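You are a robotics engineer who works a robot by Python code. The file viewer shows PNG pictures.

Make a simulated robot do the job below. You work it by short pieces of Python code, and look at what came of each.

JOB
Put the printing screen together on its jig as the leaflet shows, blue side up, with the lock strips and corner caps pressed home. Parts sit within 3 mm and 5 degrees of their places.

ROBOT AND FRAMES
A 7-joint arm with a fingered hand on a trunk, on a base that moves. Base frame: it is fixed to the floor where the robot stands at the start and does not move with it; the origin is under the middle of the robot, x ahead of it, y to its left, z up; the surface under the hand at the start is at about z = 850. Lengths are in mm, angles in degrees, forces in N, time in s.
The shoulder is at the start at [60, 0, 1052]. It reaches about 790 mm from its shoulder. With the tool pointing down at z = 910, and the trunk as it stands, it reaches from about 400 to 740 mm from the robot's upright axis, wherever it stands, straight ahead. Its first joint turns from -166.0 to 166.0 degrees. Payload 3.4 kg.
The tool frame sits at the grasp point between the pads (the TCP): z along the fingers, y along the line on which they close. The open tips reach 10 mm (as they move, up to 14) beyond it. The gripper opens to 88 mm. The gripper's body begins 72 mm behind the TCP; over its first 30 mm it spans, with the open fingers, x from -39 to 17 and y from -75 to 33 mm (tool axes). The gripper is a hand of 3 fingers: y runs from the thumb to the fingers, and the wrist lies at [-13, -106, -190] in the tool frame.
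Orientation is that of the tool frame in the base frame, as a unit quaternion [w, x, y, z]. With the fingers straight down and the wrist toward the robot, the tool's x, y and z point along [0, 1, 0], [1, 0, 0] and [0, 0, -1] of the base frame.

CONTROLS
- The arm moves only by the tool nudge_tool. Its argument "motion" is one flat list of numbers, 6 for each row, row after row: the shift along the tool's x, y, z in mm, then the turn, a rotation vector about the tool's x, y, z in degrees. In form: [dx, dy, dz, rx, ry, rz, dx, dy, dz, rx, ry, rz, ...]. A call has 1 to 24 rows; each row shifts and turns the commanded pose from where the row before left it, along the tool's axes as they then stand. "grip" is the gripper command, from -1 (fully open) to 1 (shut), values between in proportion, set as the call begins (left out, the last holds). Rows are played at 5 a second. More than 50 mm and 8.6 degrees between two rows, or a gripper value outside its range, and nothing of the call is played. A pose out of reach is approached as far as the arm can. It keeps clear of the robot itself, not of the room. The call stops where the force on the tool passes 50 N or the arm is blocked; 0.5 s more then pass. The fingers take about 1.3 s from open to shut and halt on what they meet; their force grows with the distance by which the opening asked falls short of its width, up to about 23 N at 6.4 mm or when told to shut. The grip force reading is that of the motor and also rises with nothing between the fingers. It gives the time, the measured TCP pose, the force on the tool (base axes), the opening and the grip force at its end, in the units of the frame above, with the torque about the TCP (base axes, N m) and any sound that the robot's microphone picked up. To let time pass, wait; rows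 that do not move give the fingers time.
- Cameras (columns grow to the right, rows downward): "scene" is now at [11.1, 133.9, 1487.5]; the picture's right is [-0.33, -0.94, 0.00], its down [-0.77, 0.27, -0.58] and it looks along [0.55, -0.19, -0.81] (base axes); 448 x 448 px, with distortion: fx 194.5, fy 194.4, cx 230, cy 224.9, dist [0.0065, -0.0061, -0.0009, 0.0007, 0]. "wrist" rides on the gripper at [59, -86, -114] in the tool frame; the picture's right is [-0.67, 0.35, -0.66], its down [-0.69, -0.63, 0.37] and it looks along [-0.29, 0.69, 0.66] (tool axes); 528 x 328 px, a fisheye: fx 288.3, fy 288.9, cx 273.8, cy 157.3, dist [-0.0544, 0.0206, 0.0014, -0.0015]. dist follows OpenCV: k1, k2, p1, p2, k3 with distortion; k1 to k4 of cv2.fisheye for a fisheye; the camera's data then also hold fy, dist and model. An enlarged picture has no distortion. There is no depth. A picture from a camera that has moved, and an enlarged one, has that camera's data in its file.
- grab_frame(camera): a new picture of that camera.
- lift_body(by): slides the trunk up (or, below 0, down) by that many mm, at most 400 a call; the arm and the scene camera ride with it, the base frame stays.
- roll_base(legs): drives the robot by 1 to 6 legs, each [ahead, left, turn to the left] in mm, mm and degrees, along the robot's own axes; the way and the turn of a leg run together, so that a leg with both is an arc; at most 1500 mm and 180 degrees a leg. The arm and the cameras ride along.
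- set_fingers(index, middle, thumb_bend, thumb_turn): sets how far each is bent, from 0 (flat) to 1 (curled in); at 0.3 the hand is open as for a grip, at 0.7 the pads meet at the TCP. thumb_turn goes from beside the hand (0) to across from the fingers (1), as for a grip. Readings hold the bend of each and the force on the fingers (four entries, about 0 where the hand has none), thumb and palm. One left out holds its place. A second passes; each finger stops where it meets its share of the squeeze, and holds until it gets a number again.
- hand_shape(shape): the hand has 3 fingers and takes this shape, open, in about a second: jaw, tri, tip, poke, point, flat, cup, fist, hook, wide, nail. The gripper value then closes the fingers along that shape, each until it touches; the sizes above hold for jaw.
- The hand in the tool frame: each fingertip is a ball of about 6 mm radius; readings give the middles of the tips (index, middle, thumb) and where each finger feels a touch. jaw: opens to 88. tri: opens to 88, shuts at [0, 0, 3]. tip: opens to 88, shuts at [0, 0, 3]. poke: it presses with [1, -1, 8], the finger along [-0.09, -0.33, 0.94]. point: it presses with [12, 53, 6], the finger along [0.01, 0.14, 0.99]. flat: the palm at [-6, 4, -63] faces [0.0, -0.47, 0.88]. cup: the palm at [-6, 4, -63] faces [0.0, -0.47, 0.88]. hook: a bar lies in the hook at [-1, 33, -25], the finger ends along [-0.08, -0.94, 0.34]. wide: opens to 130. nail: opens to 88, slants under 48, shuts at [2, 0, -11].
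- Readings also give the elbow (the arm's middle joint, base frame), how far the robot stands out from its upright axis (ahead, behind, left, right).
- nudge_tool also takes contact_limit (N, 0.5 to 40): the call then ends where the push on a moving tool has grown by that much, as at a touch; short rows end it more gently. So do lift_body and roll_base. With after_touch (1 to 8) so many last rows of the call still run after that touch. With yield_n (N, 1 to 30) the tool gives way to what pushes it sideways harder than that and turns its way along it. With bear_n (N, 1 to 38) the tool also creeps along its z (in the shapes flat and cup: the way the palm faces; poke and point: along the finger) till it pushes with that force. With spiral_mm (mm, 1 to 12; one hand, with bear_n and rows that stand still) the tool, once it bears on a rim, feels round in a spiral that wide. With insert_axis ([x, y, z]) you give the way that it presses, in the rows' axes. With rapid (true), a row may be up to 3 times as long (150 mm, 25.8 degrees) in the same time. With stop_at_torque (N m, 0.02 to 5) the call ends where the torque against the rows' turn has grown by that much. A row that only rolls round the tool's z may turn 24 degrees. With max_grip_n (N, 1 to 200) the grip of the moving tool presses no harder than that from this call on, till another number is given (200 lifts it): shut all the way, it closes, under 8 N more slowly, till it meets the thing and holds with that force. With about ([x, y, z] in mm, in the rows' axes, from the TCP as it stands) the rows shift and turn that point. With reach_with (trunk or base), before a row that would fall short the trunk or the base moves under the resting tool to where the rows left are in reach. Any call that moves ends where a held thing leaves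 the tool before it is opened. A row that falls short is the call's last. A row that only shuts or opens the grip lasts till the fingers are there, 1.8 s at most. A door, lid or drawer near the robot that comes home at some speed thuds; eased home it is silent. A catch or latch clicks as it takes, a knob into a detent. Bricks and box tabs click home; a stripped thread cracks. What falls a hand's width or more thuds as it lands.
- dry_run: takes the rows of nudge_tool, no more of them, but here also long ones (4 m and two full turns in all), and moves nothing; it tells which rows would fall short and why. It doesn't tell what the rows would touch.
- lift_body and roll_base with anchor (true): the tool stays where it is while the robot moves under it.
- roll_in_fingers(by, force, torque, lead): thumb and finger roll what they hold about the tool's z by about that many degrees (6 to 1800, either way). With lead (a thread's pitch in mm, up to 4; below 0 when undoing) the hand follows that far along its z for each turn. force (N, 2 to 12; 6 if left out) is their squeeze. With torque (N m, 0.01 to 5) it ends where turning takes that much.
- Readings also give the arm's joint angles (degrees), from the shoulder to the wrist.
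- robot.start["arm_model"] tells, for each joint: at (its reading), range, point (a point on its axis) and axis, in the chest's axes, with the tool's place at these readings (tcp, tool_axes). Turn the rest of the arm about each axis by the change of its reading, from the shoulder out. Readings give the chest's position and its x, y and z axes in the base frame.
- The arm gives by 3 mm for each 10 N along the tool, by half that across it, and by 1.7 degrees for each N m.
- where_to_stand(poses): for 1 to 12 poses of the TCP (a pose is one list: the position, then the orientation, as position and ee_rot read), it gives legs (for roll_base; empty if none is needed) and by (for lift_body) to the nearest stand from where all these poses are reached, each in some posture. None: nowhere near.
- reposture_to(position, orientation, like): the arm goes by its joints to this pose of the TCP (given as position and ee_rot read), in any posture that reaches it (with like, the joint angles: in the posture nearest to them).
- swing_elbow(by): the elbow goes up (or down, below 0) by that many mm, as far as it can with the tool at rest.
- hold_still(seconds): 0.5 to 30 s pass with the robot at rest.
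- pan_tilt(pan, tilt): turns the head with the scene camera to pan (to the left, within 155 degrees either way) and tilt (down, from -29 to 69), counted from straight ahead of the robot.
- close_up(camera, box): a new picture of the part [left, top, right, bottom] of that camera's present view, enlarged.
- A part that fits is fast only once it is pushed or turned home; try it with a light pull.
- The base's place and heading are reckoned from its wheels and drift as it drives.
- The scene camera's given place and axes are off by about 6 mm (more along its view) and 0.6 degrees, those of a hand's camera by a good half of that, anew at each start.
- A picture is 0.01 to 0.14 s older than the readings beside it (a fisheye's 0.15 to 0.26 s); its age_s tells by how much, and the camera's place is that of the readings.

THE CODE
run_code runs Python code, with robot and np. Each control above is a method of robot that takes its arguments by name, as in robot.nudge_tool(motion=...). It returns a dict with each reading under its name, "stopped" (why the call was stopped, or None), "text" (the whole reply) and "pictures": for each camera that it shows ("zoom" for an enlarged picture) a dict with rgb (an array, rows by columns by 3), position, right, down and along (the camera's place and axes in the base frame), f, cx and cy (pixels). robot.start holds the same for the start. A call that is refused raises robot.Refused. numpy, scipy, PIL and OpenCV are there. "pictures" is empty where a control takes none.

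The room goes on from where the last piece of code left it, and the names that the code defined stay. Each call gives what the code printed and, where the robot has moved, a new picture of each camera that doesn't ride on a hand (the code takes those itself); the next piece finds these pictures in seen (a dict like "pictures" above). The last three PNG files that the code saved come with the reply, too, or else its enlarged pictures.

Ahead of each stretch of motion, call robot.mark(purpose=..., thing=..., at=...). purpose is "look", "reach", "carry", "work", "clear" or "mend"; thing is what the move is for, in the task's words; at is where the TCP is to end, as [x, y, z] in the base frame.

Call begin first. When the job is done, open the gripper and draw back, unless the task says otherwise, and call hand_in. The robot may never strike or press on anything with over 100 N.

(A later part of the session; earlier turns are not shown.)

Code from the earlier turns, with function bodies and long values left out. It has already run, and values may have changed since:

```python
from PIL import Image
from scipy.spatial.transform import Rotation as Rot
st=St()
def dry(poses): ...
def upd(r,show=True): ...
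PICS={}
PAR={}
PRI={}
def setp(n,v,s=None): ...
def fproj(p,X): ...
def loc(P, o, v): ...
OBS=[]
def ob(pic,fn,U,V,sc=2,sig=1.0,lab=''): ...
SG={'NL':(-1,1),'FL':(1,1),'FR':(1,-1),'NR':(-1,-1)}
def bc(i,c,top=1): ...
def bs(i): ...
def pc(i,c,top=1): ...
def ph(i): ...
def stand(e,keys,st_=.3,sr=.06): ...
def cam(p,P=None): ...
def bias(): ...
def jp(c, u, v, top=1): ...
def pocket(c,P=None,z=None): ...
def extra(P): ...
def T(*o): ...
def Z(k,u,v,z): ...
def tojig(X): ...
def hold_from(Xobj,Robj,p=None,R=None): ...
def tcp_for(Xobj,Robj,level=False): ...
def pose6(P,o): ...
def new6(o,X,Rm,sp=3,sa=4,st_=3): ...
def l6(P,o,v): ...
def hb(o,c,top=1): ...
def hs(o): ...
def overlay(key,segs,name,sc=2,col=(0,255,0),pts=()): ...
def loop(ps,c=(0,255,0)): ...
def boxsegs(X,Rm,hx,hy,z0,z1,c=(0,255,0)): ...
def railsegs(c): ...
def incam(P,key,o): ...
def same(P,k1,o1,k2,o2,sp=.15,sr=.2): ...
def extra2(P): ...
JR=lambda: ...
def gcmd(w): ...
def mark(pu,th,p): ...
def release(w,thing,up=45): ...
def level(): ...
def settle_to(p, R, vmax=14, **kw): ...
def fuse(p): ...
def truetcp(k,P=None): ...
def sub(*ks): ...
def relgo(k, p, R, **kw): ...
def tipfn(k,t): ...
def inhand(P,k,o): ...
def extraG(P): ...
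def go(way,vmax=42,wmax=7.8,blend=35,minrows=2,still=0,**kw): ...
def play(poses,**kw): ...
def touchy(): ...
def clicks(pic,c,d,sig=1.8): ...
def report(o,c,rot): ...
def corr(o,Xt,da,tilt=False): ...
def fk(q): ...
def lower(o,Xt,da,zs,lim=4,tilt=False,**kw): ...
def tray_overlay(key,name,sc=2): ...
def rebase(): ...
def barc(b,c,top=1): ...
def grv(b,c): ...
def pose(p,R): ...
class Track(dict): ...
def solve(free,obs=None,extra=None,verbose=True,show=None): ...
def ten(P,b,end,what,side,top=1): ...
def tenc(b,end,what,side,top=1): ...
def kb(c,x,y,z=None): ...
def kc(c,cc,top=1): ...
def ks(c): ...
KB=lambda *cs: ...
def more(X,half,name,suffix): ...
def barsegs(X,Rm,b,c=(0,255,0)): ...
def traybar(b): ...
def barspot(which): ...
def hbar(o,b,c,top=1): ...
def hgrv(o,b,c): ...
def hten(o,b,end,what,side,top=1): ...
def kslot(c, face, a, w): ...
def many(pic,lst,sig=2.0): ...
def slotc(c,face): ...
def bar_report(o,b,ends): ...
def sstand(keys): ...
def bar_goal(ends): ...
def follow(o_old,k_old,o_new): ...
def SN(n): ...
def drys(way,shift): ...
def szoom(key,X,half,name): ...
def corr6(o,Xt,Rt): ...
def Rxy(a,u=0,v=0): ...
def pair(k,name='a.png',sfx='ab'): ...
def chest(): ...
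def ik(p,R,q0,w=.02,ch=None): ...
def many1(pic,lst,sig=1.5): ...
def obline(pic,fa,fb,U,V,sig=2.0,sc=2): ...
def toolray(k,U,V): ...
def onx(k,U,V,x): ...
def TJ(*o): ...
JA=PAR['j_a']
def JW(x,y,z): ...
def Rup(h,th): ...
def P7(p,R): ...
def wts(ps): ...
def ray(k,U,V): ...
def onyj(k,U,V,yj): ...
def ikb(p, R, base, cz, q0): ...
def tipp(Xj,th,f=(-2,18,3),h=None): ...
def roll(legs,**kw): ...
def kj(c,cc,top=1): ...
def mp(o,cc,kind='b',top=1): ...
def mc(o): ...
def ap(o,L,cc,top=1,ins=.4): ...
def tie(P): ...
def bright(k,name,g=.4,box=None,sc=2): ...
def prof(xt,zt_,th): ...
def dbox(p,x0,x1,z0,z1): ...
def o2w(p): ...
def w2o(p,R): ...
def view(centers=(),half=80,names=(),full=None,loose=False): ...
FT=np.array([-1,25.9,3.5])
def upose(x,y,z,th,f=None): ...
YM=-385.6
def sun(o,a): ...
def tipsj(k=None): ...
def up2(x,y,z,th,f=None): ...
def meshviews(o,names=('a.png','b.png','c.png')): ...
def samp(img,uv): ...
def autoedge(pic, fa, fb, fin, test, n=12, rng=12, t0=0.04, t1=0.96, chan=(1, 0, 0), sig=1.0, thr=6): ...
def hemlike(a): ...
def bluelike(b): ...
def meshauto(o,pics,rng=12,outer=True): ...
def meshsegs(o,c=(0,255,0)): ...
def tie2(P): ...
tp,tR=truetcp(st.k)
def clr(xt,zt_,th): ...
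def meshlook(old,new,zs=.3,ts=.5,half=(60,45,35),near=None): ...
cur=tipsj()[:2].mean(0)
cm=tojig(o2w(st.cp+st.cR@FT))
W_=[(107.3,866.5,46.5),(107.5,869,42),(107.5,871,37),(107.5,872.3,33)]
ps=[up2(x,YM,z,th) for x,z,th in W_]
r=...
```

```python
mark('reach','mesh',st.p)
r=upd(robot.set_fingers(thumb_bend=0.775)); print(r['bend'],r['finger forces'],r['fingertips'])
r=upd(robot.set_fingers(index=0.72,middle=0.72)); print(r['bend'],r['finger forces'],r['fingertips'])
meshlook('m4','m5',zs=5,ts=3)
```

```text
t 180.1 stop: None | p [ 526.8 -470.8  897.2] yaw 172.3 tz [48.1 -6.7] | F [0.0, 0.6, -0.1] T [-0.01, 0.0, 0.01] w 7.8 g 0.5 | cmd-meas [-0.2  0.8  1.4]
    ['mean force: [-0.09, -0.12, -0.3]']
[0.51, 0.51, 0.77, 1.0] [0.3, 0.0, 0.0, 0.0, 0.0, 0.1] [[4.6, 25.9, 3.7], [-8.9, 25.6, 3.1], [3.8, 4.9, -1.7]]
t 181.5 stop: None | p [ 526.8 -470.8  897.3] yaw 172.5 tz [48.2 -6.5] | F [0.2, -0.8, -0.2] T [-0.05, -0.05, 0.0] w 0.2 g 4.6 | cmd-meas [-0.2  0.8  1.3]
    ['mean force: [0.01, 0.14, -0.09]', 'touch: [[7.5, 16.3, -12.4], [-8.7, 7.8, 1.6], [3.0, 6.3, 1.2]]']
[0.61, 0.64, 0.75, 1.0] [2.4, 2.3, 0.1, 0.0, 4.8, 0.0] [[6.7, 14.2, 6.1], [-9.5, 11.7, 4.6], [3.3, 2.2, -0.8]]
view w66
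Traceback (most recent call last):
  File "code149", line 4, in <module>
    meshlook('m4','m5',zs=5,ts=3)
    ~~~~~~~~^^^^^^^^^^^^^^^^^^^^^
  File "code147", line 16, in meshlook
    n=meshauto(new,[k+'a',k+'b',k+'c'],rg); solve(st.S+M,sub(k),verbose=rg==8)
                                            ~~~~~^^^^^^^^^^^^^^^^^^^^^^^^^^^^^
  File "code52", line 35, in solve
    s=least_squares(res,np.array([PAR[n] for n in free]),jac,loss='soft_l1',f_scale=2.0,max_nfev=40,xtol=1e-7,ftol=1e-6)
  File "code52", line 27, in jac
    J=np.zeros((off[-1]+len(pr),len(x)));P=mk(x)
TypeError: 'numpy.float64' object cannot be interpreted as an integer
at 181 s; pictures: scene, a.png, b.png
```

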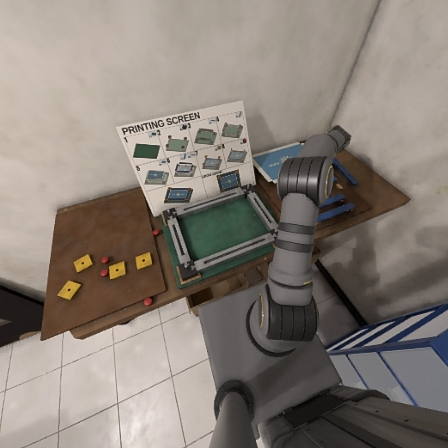

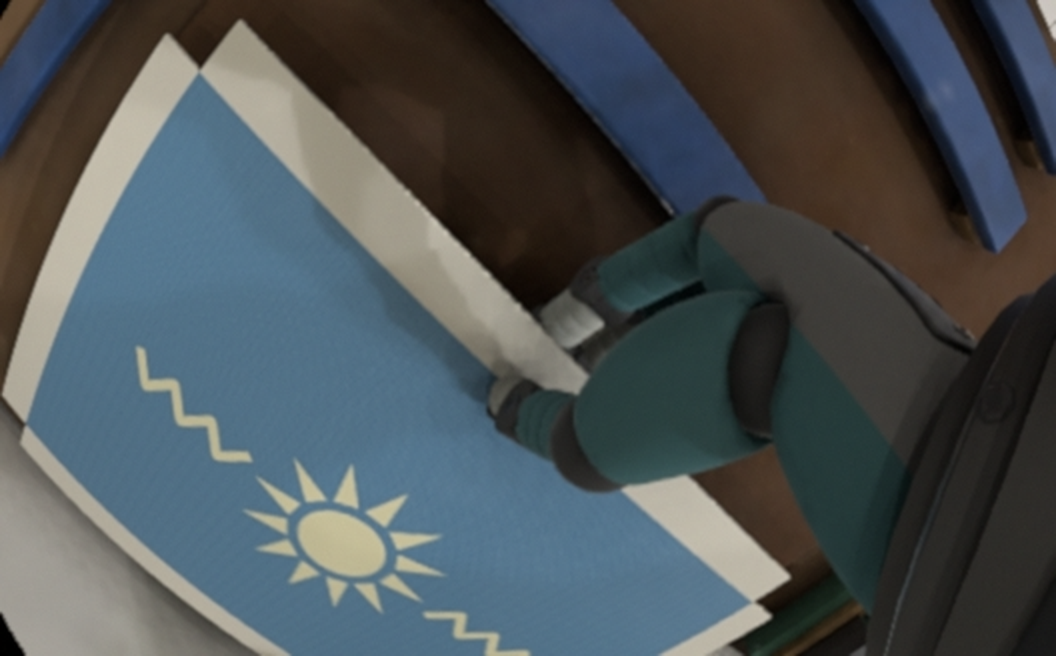

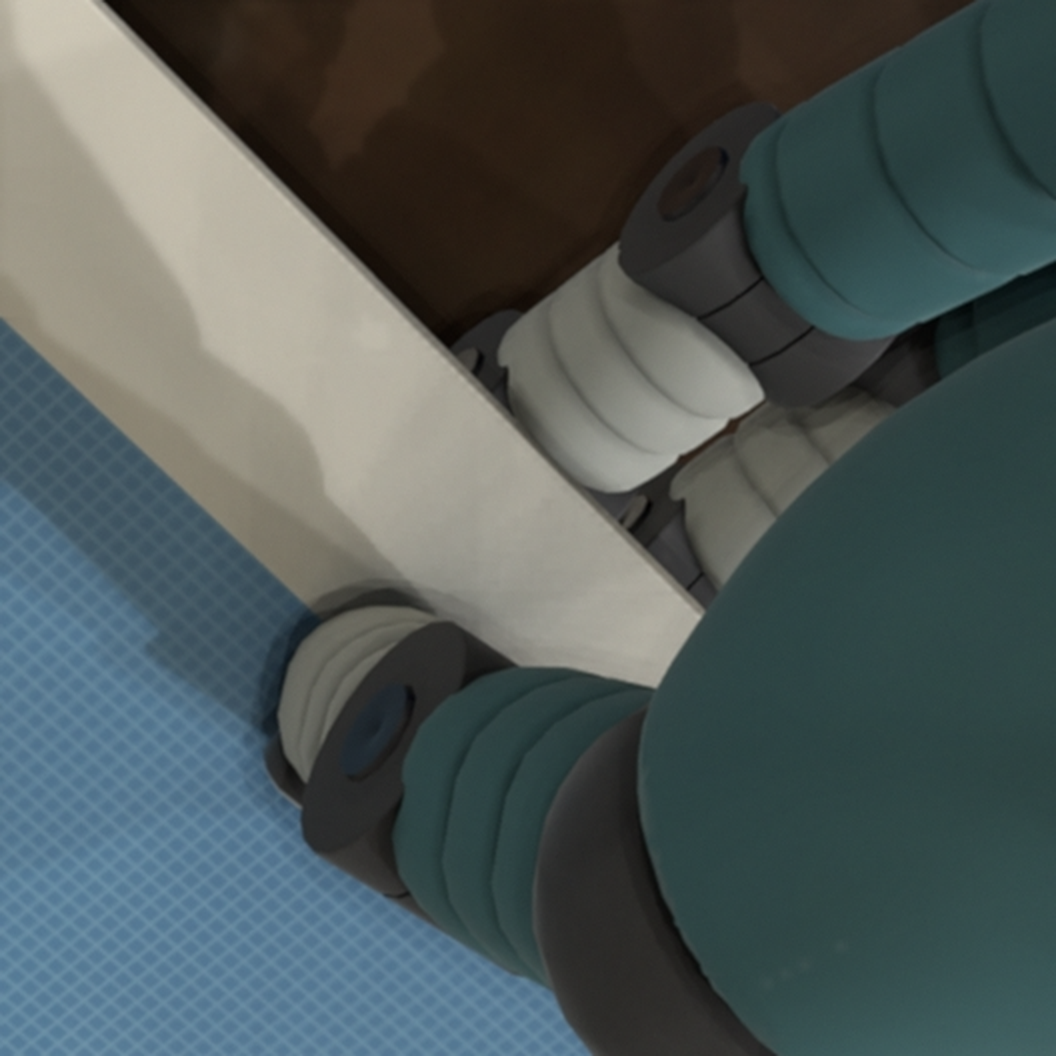

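```python
def hemlike(a): return a[0]>85 and a[0]>=a[2]+2 and a[0]-a[2]<.32*a[0] and abs(a[0]-a[1])<.1*a[0]
def meshfit(new,seed,k=None,free=(),extra=None,rgs=(14,6)):
    k=k or st.k; M=[new+'_'+n for n in 'xyzauv']
    OBS[:]=[x for x in OBS if x[0]!=k]
    if seed:
        many(k,[((mc(new) if c=='C' else mp(new,*c.split())),uv) for c,uv in seed.items()],sig=1.); solve(st.S+M+list(free),sub(k),extra=extra,verbose=False)
        OBS[:]=[x for x in OBS if x[0]!=k]
    pics=[p for p in PICS if p.startswith(k) and (p==k or p[len(k):].isalpha())]
    for rg in rgs:
        n=meshauto(new,pics,rg); solve(st.S+M+list(free),sub(k),extra=extra,verbose=rg==rgs[-1])
    X,Rm=pose6(PAR,new); a,A=inhand(PAR,k,new)
    print(n,'centre',tojig(X).round(1),'yaw %.2f roll %.2f pitch %.2f'%(PAR[new+'_a']-JA,PAR[new+'_u'],PAR[new+'_v']))
    e=a+A@[-(PAR['MW']/2+PAR['MH']),0,0]; print('edge mid in hand',e.round(1),'beta %.1f'%np.degrees(np.arctan2(-A[1,0],A[2,0])),'normal',A[:,2].round(3))
    print('corners z',{c:round(float(mp(new,c,'x',0)(PAR)[2]),1) for c in SG})
new6('m5',*pose6(PAR,'m4'),sp=10,sa=3,st_=5)
meshfit('m5',{'NR':(201,73),'NL':(752,602),'FR':(26,427),'C':(342,541)}); print(tipsj())
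```

```text
e66_dx=-2.80(1.58), e66_dy=-3.27(1.58), e66_dz=-0.13(1.58), m5_x=608.91(1.58), m5_y=-484.51(1.59), m5_z=886.94(1.59), m5_a=-7.74(0.11), m5_u=-0.08(0.13), m5_v=2.44(0.10)
rms 0.75 [('w66', 'auto', [3.6, 0.0]), ('w66a', 'auto', [3.0, 0.0]), ('w66a', 'auto', [3.2, 0.0]), ('w66c', 'auto', [3.1, 0.0])]
97 centre [ 203.2 -385.7  886.9] yaw 0.38 roll -0.08 pitch 2.44
edge mid in hand [ -1.5  15.2 -13.5] beta 29.5 normal [ 0.  -0.9 -0.5]
corners z {'NL': 889.7, 'FL': 880.7, 'FR': 881.1, 'NR': 890.0}
[[ 116.  -394.6  881.9]
 [ 116.  -378.4  884.8]
 [ 116.5 -391.2  895.7]]
at 181 s; pictures: none, as the robot has not moved
```

```python
PIN=np.array([-1,7.5,2.5])
def about(p,R,Q,c=PIN,d=(0,0,0)):
    C=p+R@c; R2=Q@R; return C+np.array(d,float)-R2@c,R2
def Ryj(a): return Rot.from_rotvec(JR()[:,1]*a,degrees=True).as_matrix()   # +: far end down
mark('carry','mesh',st.cp+[0,0,4])
ps=[about(st.cp,st.cR,Ryj(-a),d=(0,0,z)) for a,z in ((3,1.5),(7,3),(10,4))]
assert dry(ps).startswith('every')
r=play(ps,max_grip_n=20); print(r['bend'],r['finger forces'],r['fingertips'])
r=upd(robot.set_fingers(index=0.75,middle=0.75,thumb_bend=0.775)); print(r['bend'],r['finger forces'],r['fingertips'])
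def meshlook(old,new,k0=None,**kw):
    k0=st.k; a,A=inhand(PAR,k0,old)
    k=view([],full='a.png',**kw); tp,tR=truetcp(k); new6(new,tp+tR@a,tR@A,sp=15,sa=5,st_=15)
    more((275,190),60,'b.png','a'); return k
meshlook('m5','m6')
```

```text
t 182.5 stop: None | p [ 525.6 -470.1  902.1] yaw 173.2 tz [52.6 -7.4] | F [0.3, -0.3, -0.8] T [-0.02, 0.0, 0.03] w 0.2 g 8.0 | cmd-meas [-0.4  0.3  0.7]
    ['touch: [[6.4, 11.0, 2.5], [-8.7, 10.0, 2.9], [0.7, 9.8, 0.7]]', "joints allow a turn about the tool's z of: [90.0, -40.0]"]
[0.61, 0.62, 0.75, 1.0] [3.4, 5.0, 0.1, 0.0, 7.8, 0.0] [[6.3, 14.6, 4.7], [-9.1, 14.1, 4.6], [0.1, 6.6, -2.7]]
t 184.2 stop: None | p [ 525.  -471.4  901.5] yaw 172.1 tz [52.6 -7.4] | F [0.7, -0.3, -0.1] T [-0.05, -0.01, -0.02] w 0.2 g 12.0 | cmd-meas [0.2 1.6 1.3]
    ['mean force: [-0.18, 0.15, -0.22]', 'touch: [[4.3, 6.0, 2.4], [-8.9, 4.2, 0.5], [0.4, 2.5, 0.8]]']
[0.67, 0.69, 0.73, 1.0] [5.0, 7.1, 0.1, 0.0, 11.6, 0.0] [[4.7, 8.6, 2.7], [-10.1, 7.8, 1.1], [0.7, -0.2, -0.1]]
view w67
at 184 s; pictures: scene, a.png, b.png
```

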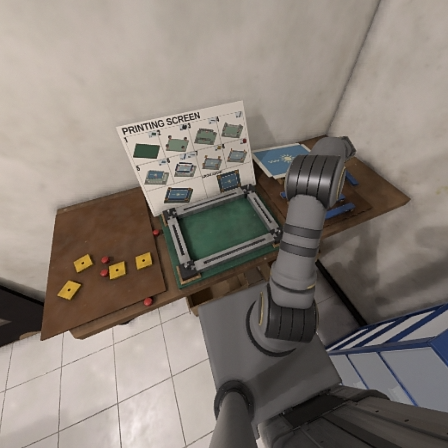

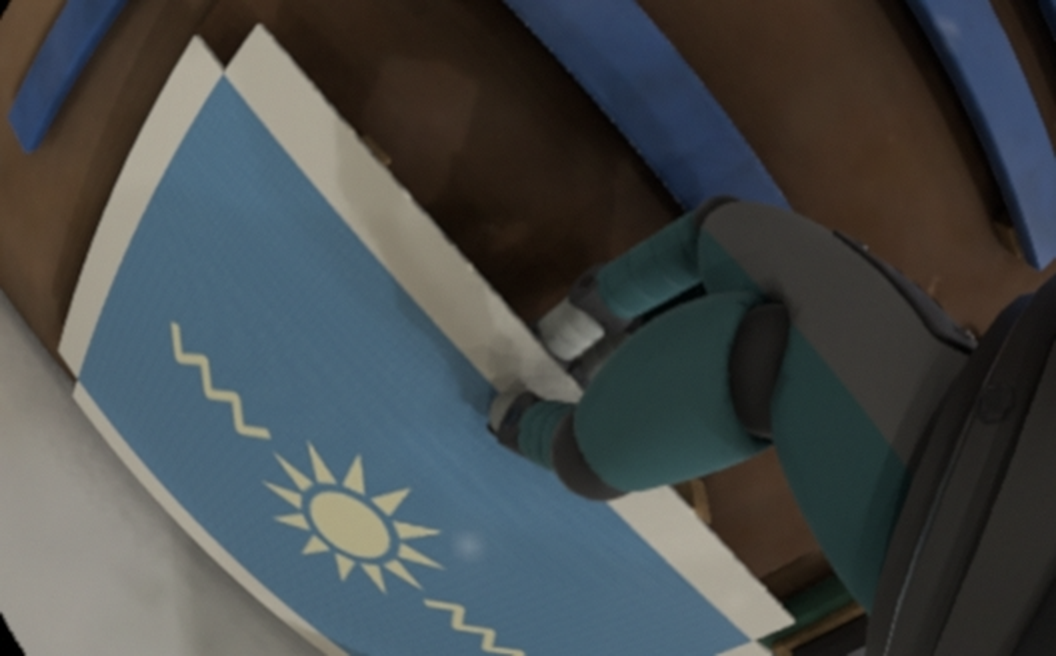

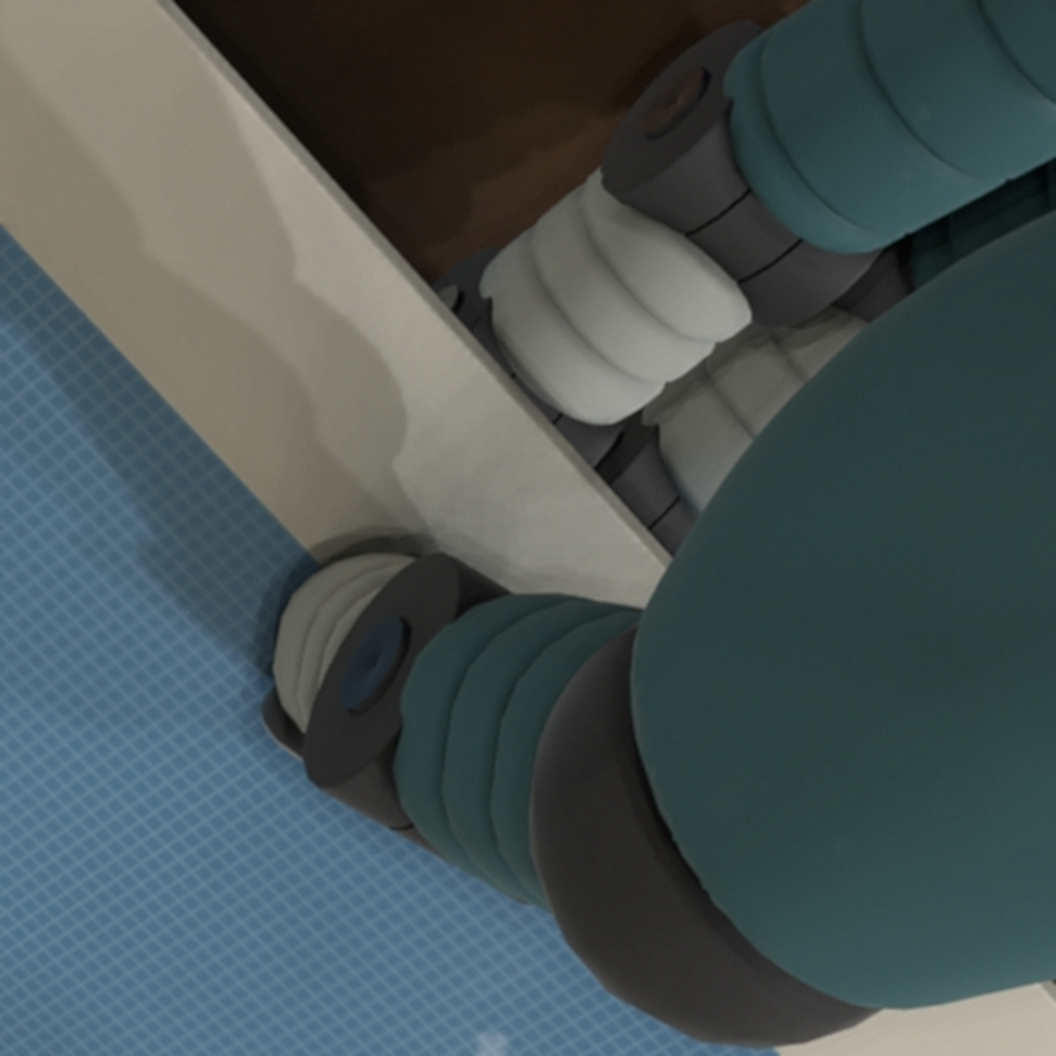

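```python
more((110,35),35,None,'b'); more((378,310),25,None,'c'); more((40,190),35,None,'d')
meshfit('m6',{'NR':(224,74),'NL':(753,639),'FR':(79,381),'C':(350,524)}); print(tipsj())
```

```text
e67_dx=-2.69(1.59), e67_dy=-3.29(1.59), e67_dz=0.12(1.59), m6_x=611.16(1.59), m6_y=-484.30(1.60), m6_z=895.76(1.60), m6_a=-8.43(0.11), m6_u=6.07(0.10), m6_v=2.09(0.09)
rms 0.59 [('w67', 'auto', [2.9, 0.0]), ('w67', 'auto', [3.4, 0.0])]
112 centre [ 205.4 -385.2  895.8] yaw -0.31 roll 6.07 pitch 2.09
edge mid in hand [ -2.8   8.7 -14.5] beta 19.9 normal [ 0.1 -0.9 -0.3]
corners z {'NL': 911.4, 'FL': 903.8, 'FR': 876.9, 'NR': 884.6}
[[ 116.8 -392.3  893.2]
 [ 115.7 -377.5  894.6]
 [ 117.6 -388.3  902.4]]
at 184 s; pictures: 510_zoom.png, 511_zoom.png, 512_zoom.png
```

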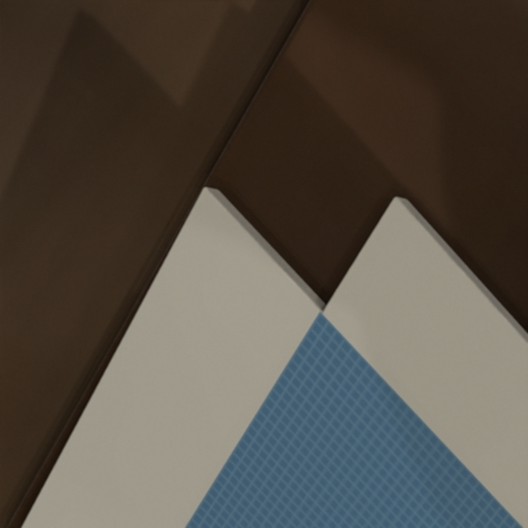

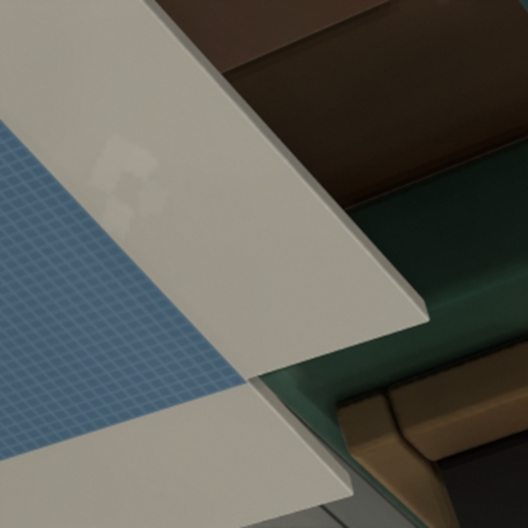

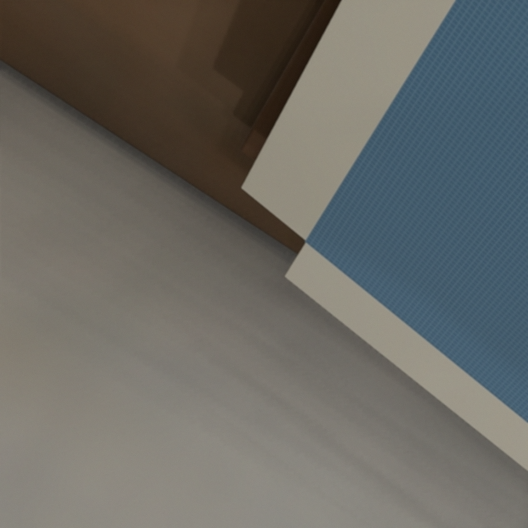

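```python
PIN=np.array([-1,4,1.5])
def Rxj(a): return Rot.from_rotvec(JR()[:,0]*a,degrees=True).as_matrix()
ex_=JR()[:,0]
ps=[about(st.cp,st.cR,Ryj(-a)@Rxj(-b),PIN,d=np.array([0,0,z])-ex_*x) for a,b,z,x in ((1,1,3,0),(3,3,10,0),(5,5,22,2),(6,6,35,8),(6.5,6,45,18),(6.5,6,49,24))]
assert dry(ps).startswith('every')
mark('carry','mesh',ps[-1][0])
r=play(ps+[ps[-1]]); print(r['bend'],r['finger forces'],r['fingertips'],r['joint angles'])
meshlook('m6','m7')
more((110,35),40,None,'b'); more((378,305),25,None,'c'); more((45,190),40,None,'d')
Image.fromarray(np.hstack([PICS[st.k+s_]['rgb'] for s_ in 'bcd']).astype('uint8')).save('b.png')
```

```text
t 185.9 stop: None | p [ 500.7 -467.   951.3] yaw -167.4 tz [54.4 -9.9] | F [0.0, 0.1, -1.1] T [-0.01, 0.01, 0.01] w 0.2 g 9.8 | cmd-meas [0.4 1.1 0.6]
    ['touch: [[6.3, 5.9, 3.4], [-9.0, 3.2, 2.4], [0.0, 3.0, -0.2]]', "joints allow a turn about the tool's z of: [110.0, -30.0]"]
[0.67, 0.7, 0.73, 1.0] [4.7, 5.2, 0.1, 0.0, 9.5, 0.0] [[4.7, 8.6, 2.7], [-10.1, 6.9, 2.1], [1.1, -1.0, 0.1]] [26.3, 25.1, -27.5, 94.0, 54.5, 46.8, 93.0]
view w68
at 186 s; pictures: scene, a.png, b.png
```

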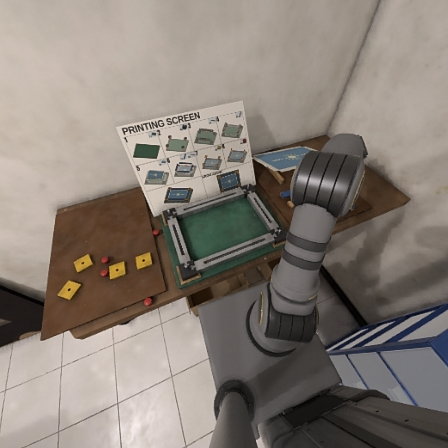

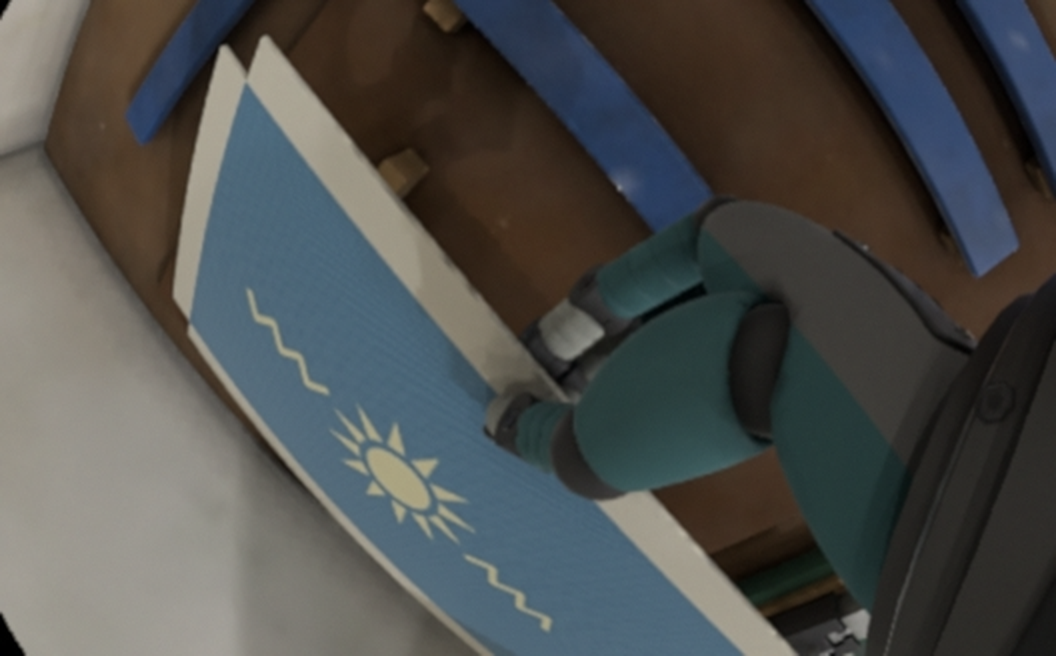

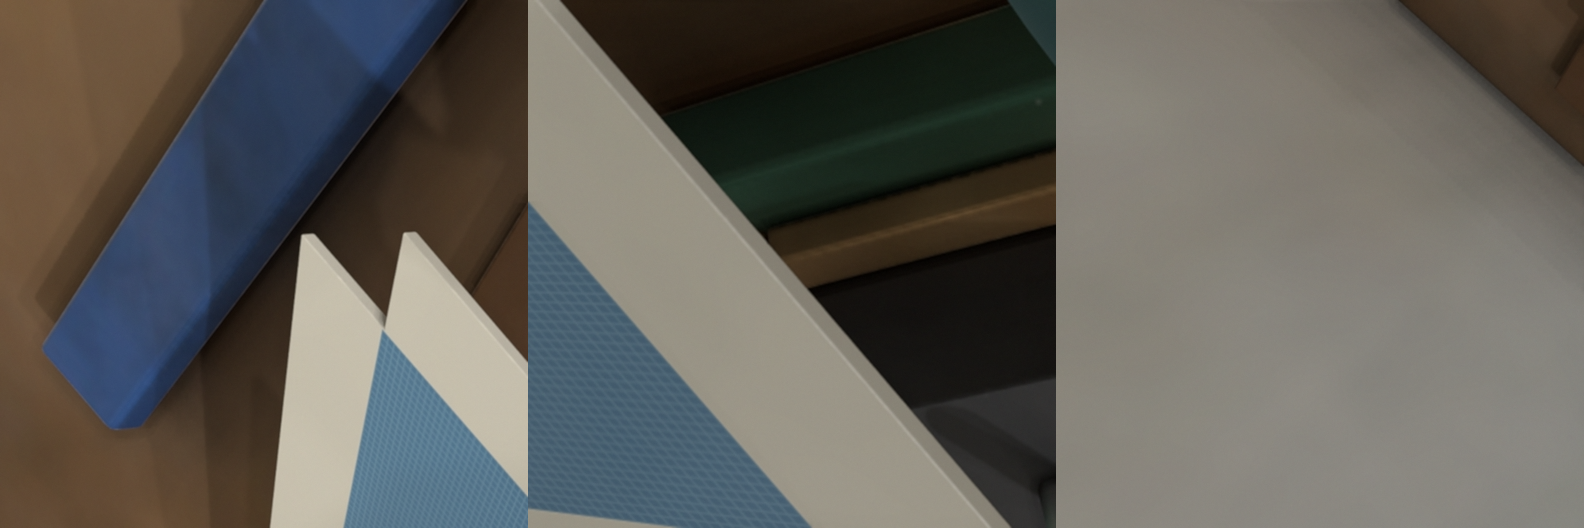

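```python
more((95,160),30,'a.png','d'); more((200,240),45,'b.png','e')
meshfit('m7',{'NR':(247,82),'FR':(191,324),'C':(399,477),'NR x':(264,38),'NR y':(222,47),'FR y':(174,296)}); print(tipsj()); overlay(st.k,meshsegs('m7'),'c.png')
```

```text
e68_dx=-2.63(1.59), e68_dy=-3.19(1.59), e68_dz=0.25(1.60), m7_x=584.72(1.63), m7_y=-477.03(1.65), m7_z=921.34(1.67), m7_a=-5.21(0.13), m7_u=6.42(0.10), m7_v=15.77(0.12)
rms 1.11 [('w68', 'auto', [4.8, 0.0]), ('w68', 'auto', [4.1, 0.0]), ('w68', 'auto', [4.0, 0.0]), ('w68', 'auto', [4.7, 0.0]), ('w68a', 'auto', [5.2, 0.0]), ('w68a', 'auto', [4.9, 0.0]), ('w68a', 'auto', [4.2, 0.0]), ('w68a', 'auto', [3.8, 0.0]), ('w68c', 'auto', [3.2, 0.0]), ('w68c', 'auto', [4.1, 0.0])]
102 centre [ 178.2 -381.7  921.3] yaw 2.91 roll 6.42 pitch 15.77
edge mid in hand [  1.8   5.1 -12.5] beta 0.1 normal [ 0.2 -1.   0. ]
corners z {'NL': 962.2, 'FL': 905.5, 'FR': 877.4, 'NR': 934.1}
[[  91.4 -392.3  942.6]
 [  91.5 -377.4  942.9]
 [  91.5 -387.6  952.1]]
at 186 s; pictures: a.png, b.png, c.png
```

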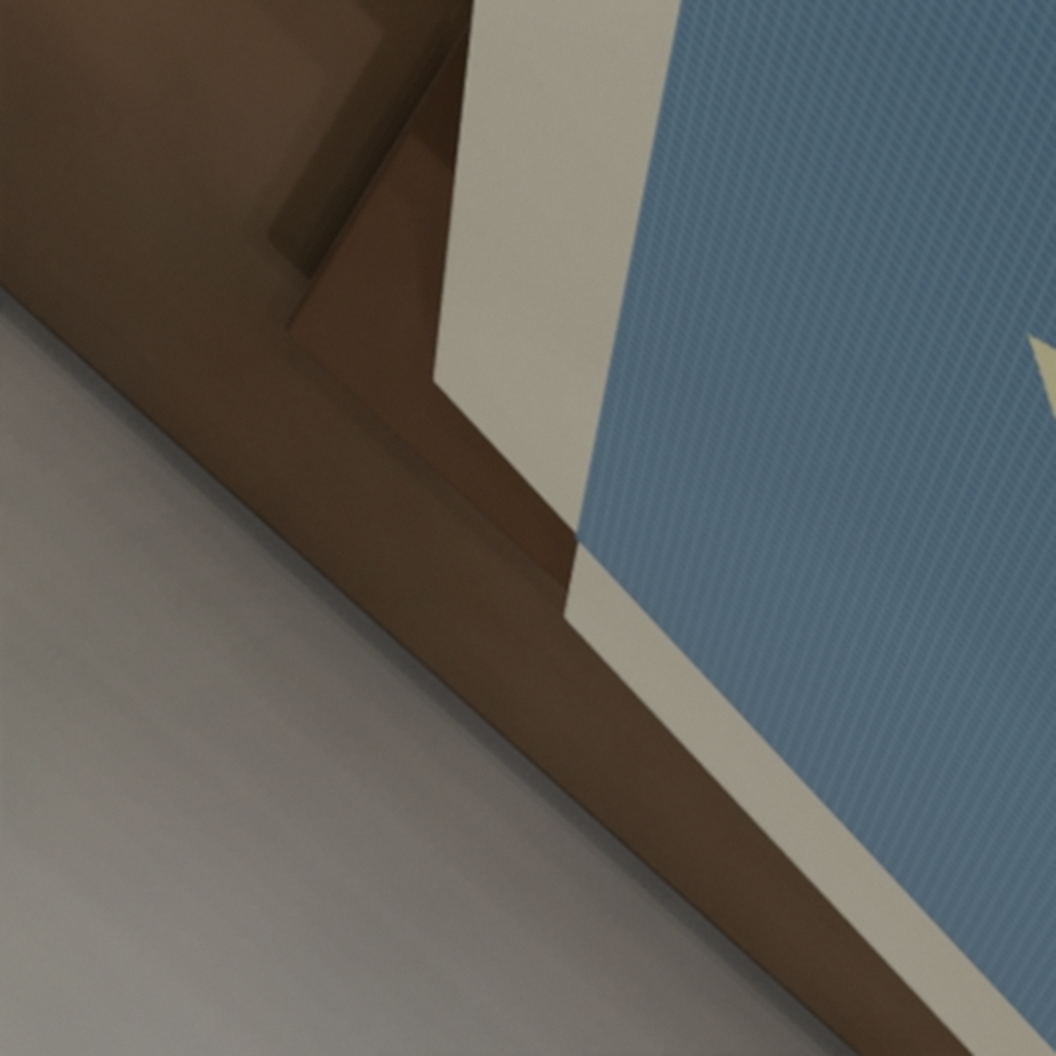

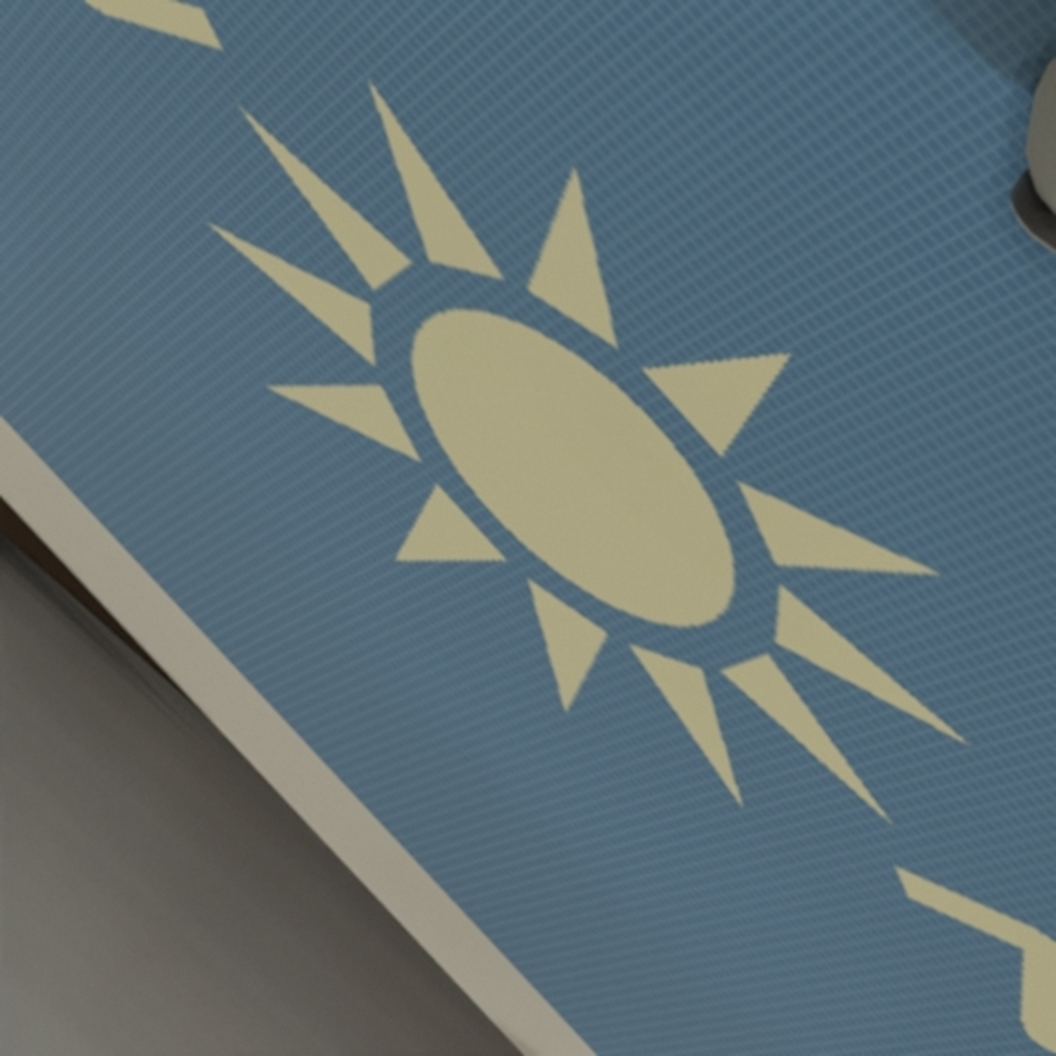

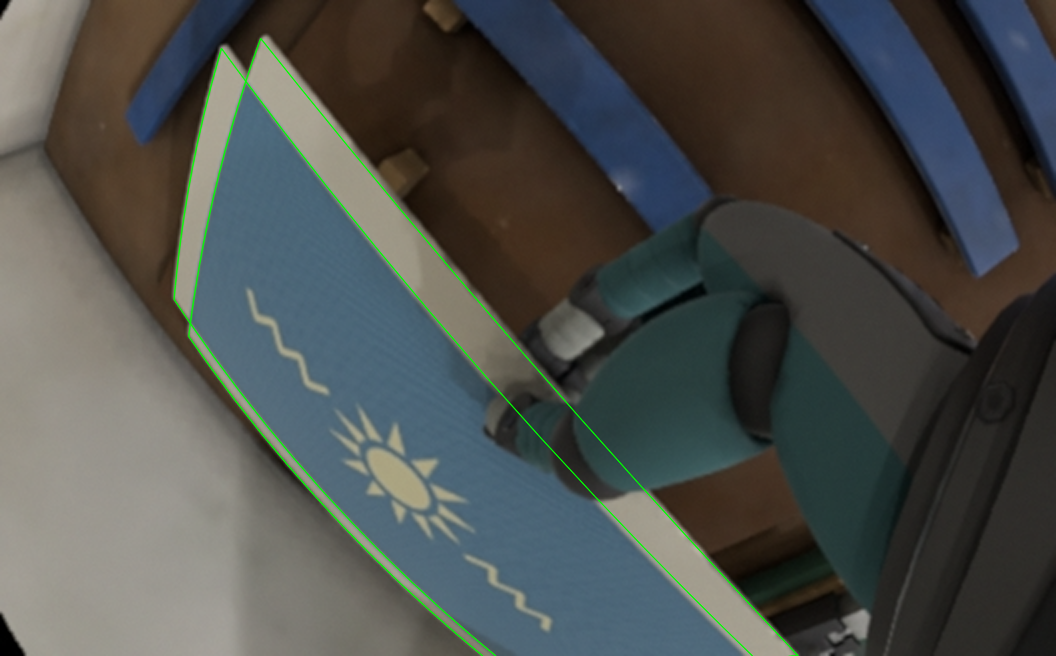

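```python
ps=[about(st.cp,st.cR,Ryj(-a)@Rxj(-b),PIN,d=np.array([0,0,z])-ex_*x) for a,b,z,x in ((2,.5,1,1),(6,2,3,3),(11,4,5,6),(15,5.5,7,9),(17,6,8,10))]
assert dry(ps).startswith('every')
mark('carry','mesh',ps[-1][0])
r=play(ps+[ps[-1]]*3); print(r['bend'],r['finger forces'],r['fingertips'],r['joint angles'])
meshlook('m7','m8')
more((125,35),40,None,'b'); more((330,305),25,None,'c'); more((110,150),40,None,'d')
Image.fromarray(np.hstack([PICS[st.k+s_]['rgb'] for s_ in 'bcd']).astype('uint8')).save('b.png')
```

```text
t 187.5 stop: None | p [ 489.3 -464.9  957.4] yaw -92.2 tz [ 56.  -11.9] | F [-1.4, -1.0, -1.0] T [0.03, 0.04, 0.01] w 0.2 g 10.0 | cmd-meas [0.7 1.  2.3]
    ['mean force: [0.11, 0.24, -0.56]', 'touch: [[5.6, 6.2, 4.5], [-7.1, 2.8, 5.4], [0.0, 1.6, -0.3]]', "joints allow a turn about the tool's z of: [140.0, -20.0]"]
[0.67, 0.71, 0.72, 1.0] [4.6, 5.1, 0.1, 0.1, 9.2, 0.0] [[4.7, 8.6, 2.7], [-9.9, 5.8, 0.9], [1.1, -3.3, 0.9]] [36.1, 20.4, -18.7, 108.7, 87.7, 40.1, 55.8]
view w69
at 188 s; pictures: scene, a.png, b.png
```

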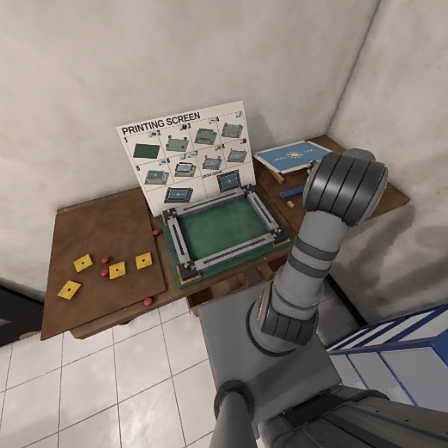

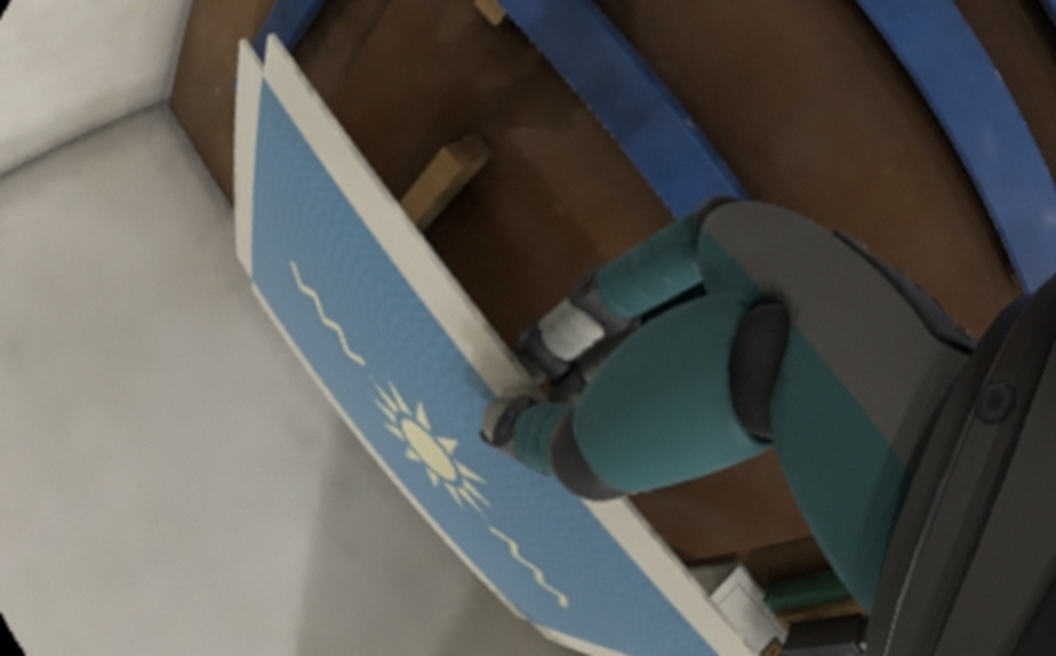

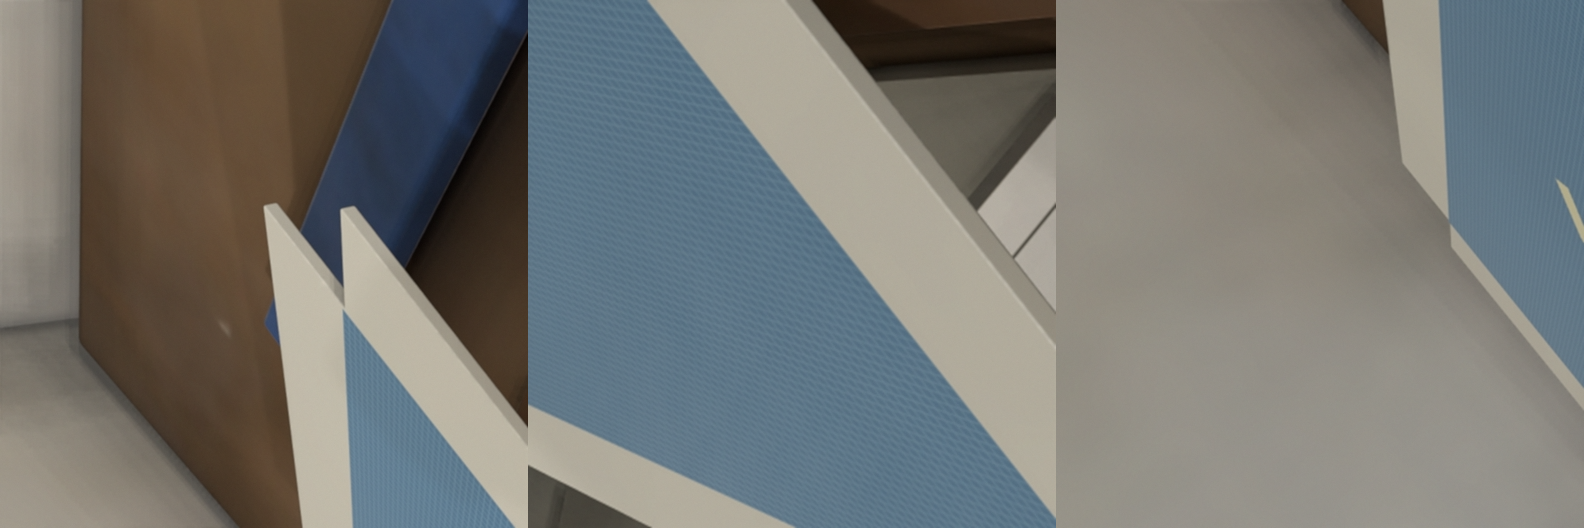

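```python
more((268,312),22,'a.png','e')
def meshauto(o,pics,rng=12,outer=True):
    n=0
    for pic in pics:
        OBS[:]=[x for x in OBS if not(x[0]==pic and x[5]=='auto')]
        fe=PICS[pic].get('model')=='fisheye'; sg=.6 if fe else 1.0
        r_=max(3,rng/3) if fe else rng
        X,Rm=pose6(PAR,o); cl=Rm.T@(cam(PICS[pic])['position']-X)
        for a,b,kd in (('NL','NR','x'),('FL','FR','x'),('NL','FL','y'),('NR','FR','y')):
            n+=autoedge(pic,mp(o,a),mp(o,b),mp(o,a,kd),lambda w,b:hemlike(w) and bluelike(b),rng=r_,t0=.01,t1=.99,sig=sg,n=8)
            i='xy'.index(kd); top=0 if cl[i]*SG[a][i]>PAR['MW' if i==0 else 'ML']/2+PAR['MH'] else 1
            if outer: n+=autoedge(pic,mp(o,a,kd,top),mp(o,b,kd,top),mp(o,a,'b',top),lambda w,b:hemlike(w) and b[0]<.7*w[0],rng=r_,t0=.01,t1=.99,sig=sg*2,n=5)
    return n
meshfit('m8',{'NR':(263,76),'FR':(251,279),'C':(429,450),'NR x':(268,36),'NR y':(240,39),'FR y':(238,253),'FL':(541,624)}); print(tipsj()); overlay(st.k,meshsegs('m8'),'c.png')
szoom('x4',pose6(PAR,'m8')[0],50,'b.png')
```

```text
e69_dx=-2.59(1.59), e69_dy=-3.14(1.59), e69_dz=0.17(1.60), m8_x=575.12(1.59), m8_y=-476.91(1.60), m8_z=937.57(1.60), m8_a=-7.24(0.12), m8_u=2.46(0.08), m8_v=12.47(0.07)
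rms 0.49 [('w69c', 'auto', [2.8, 0.0])]
127 centre [ 168.6 -382.9  937.6] yaw 0.88 roll 2.46 pitch 12.47
edge mid in hand [ -0.3  -3.  -13.9] beta -13.2 normal [ 0.2 -0.9  0.3]
corners z {'NL': 964.0, 'FL': 918.9, 'FR': 908.1, 'NR': 953.2}
[[  83.  -393.4  950.4]
 [  82.2 -378.4  950.1]
 [  81.2 -387.4  961.3]]
at 188 s; pictures: a.png, c.png, b.png
```

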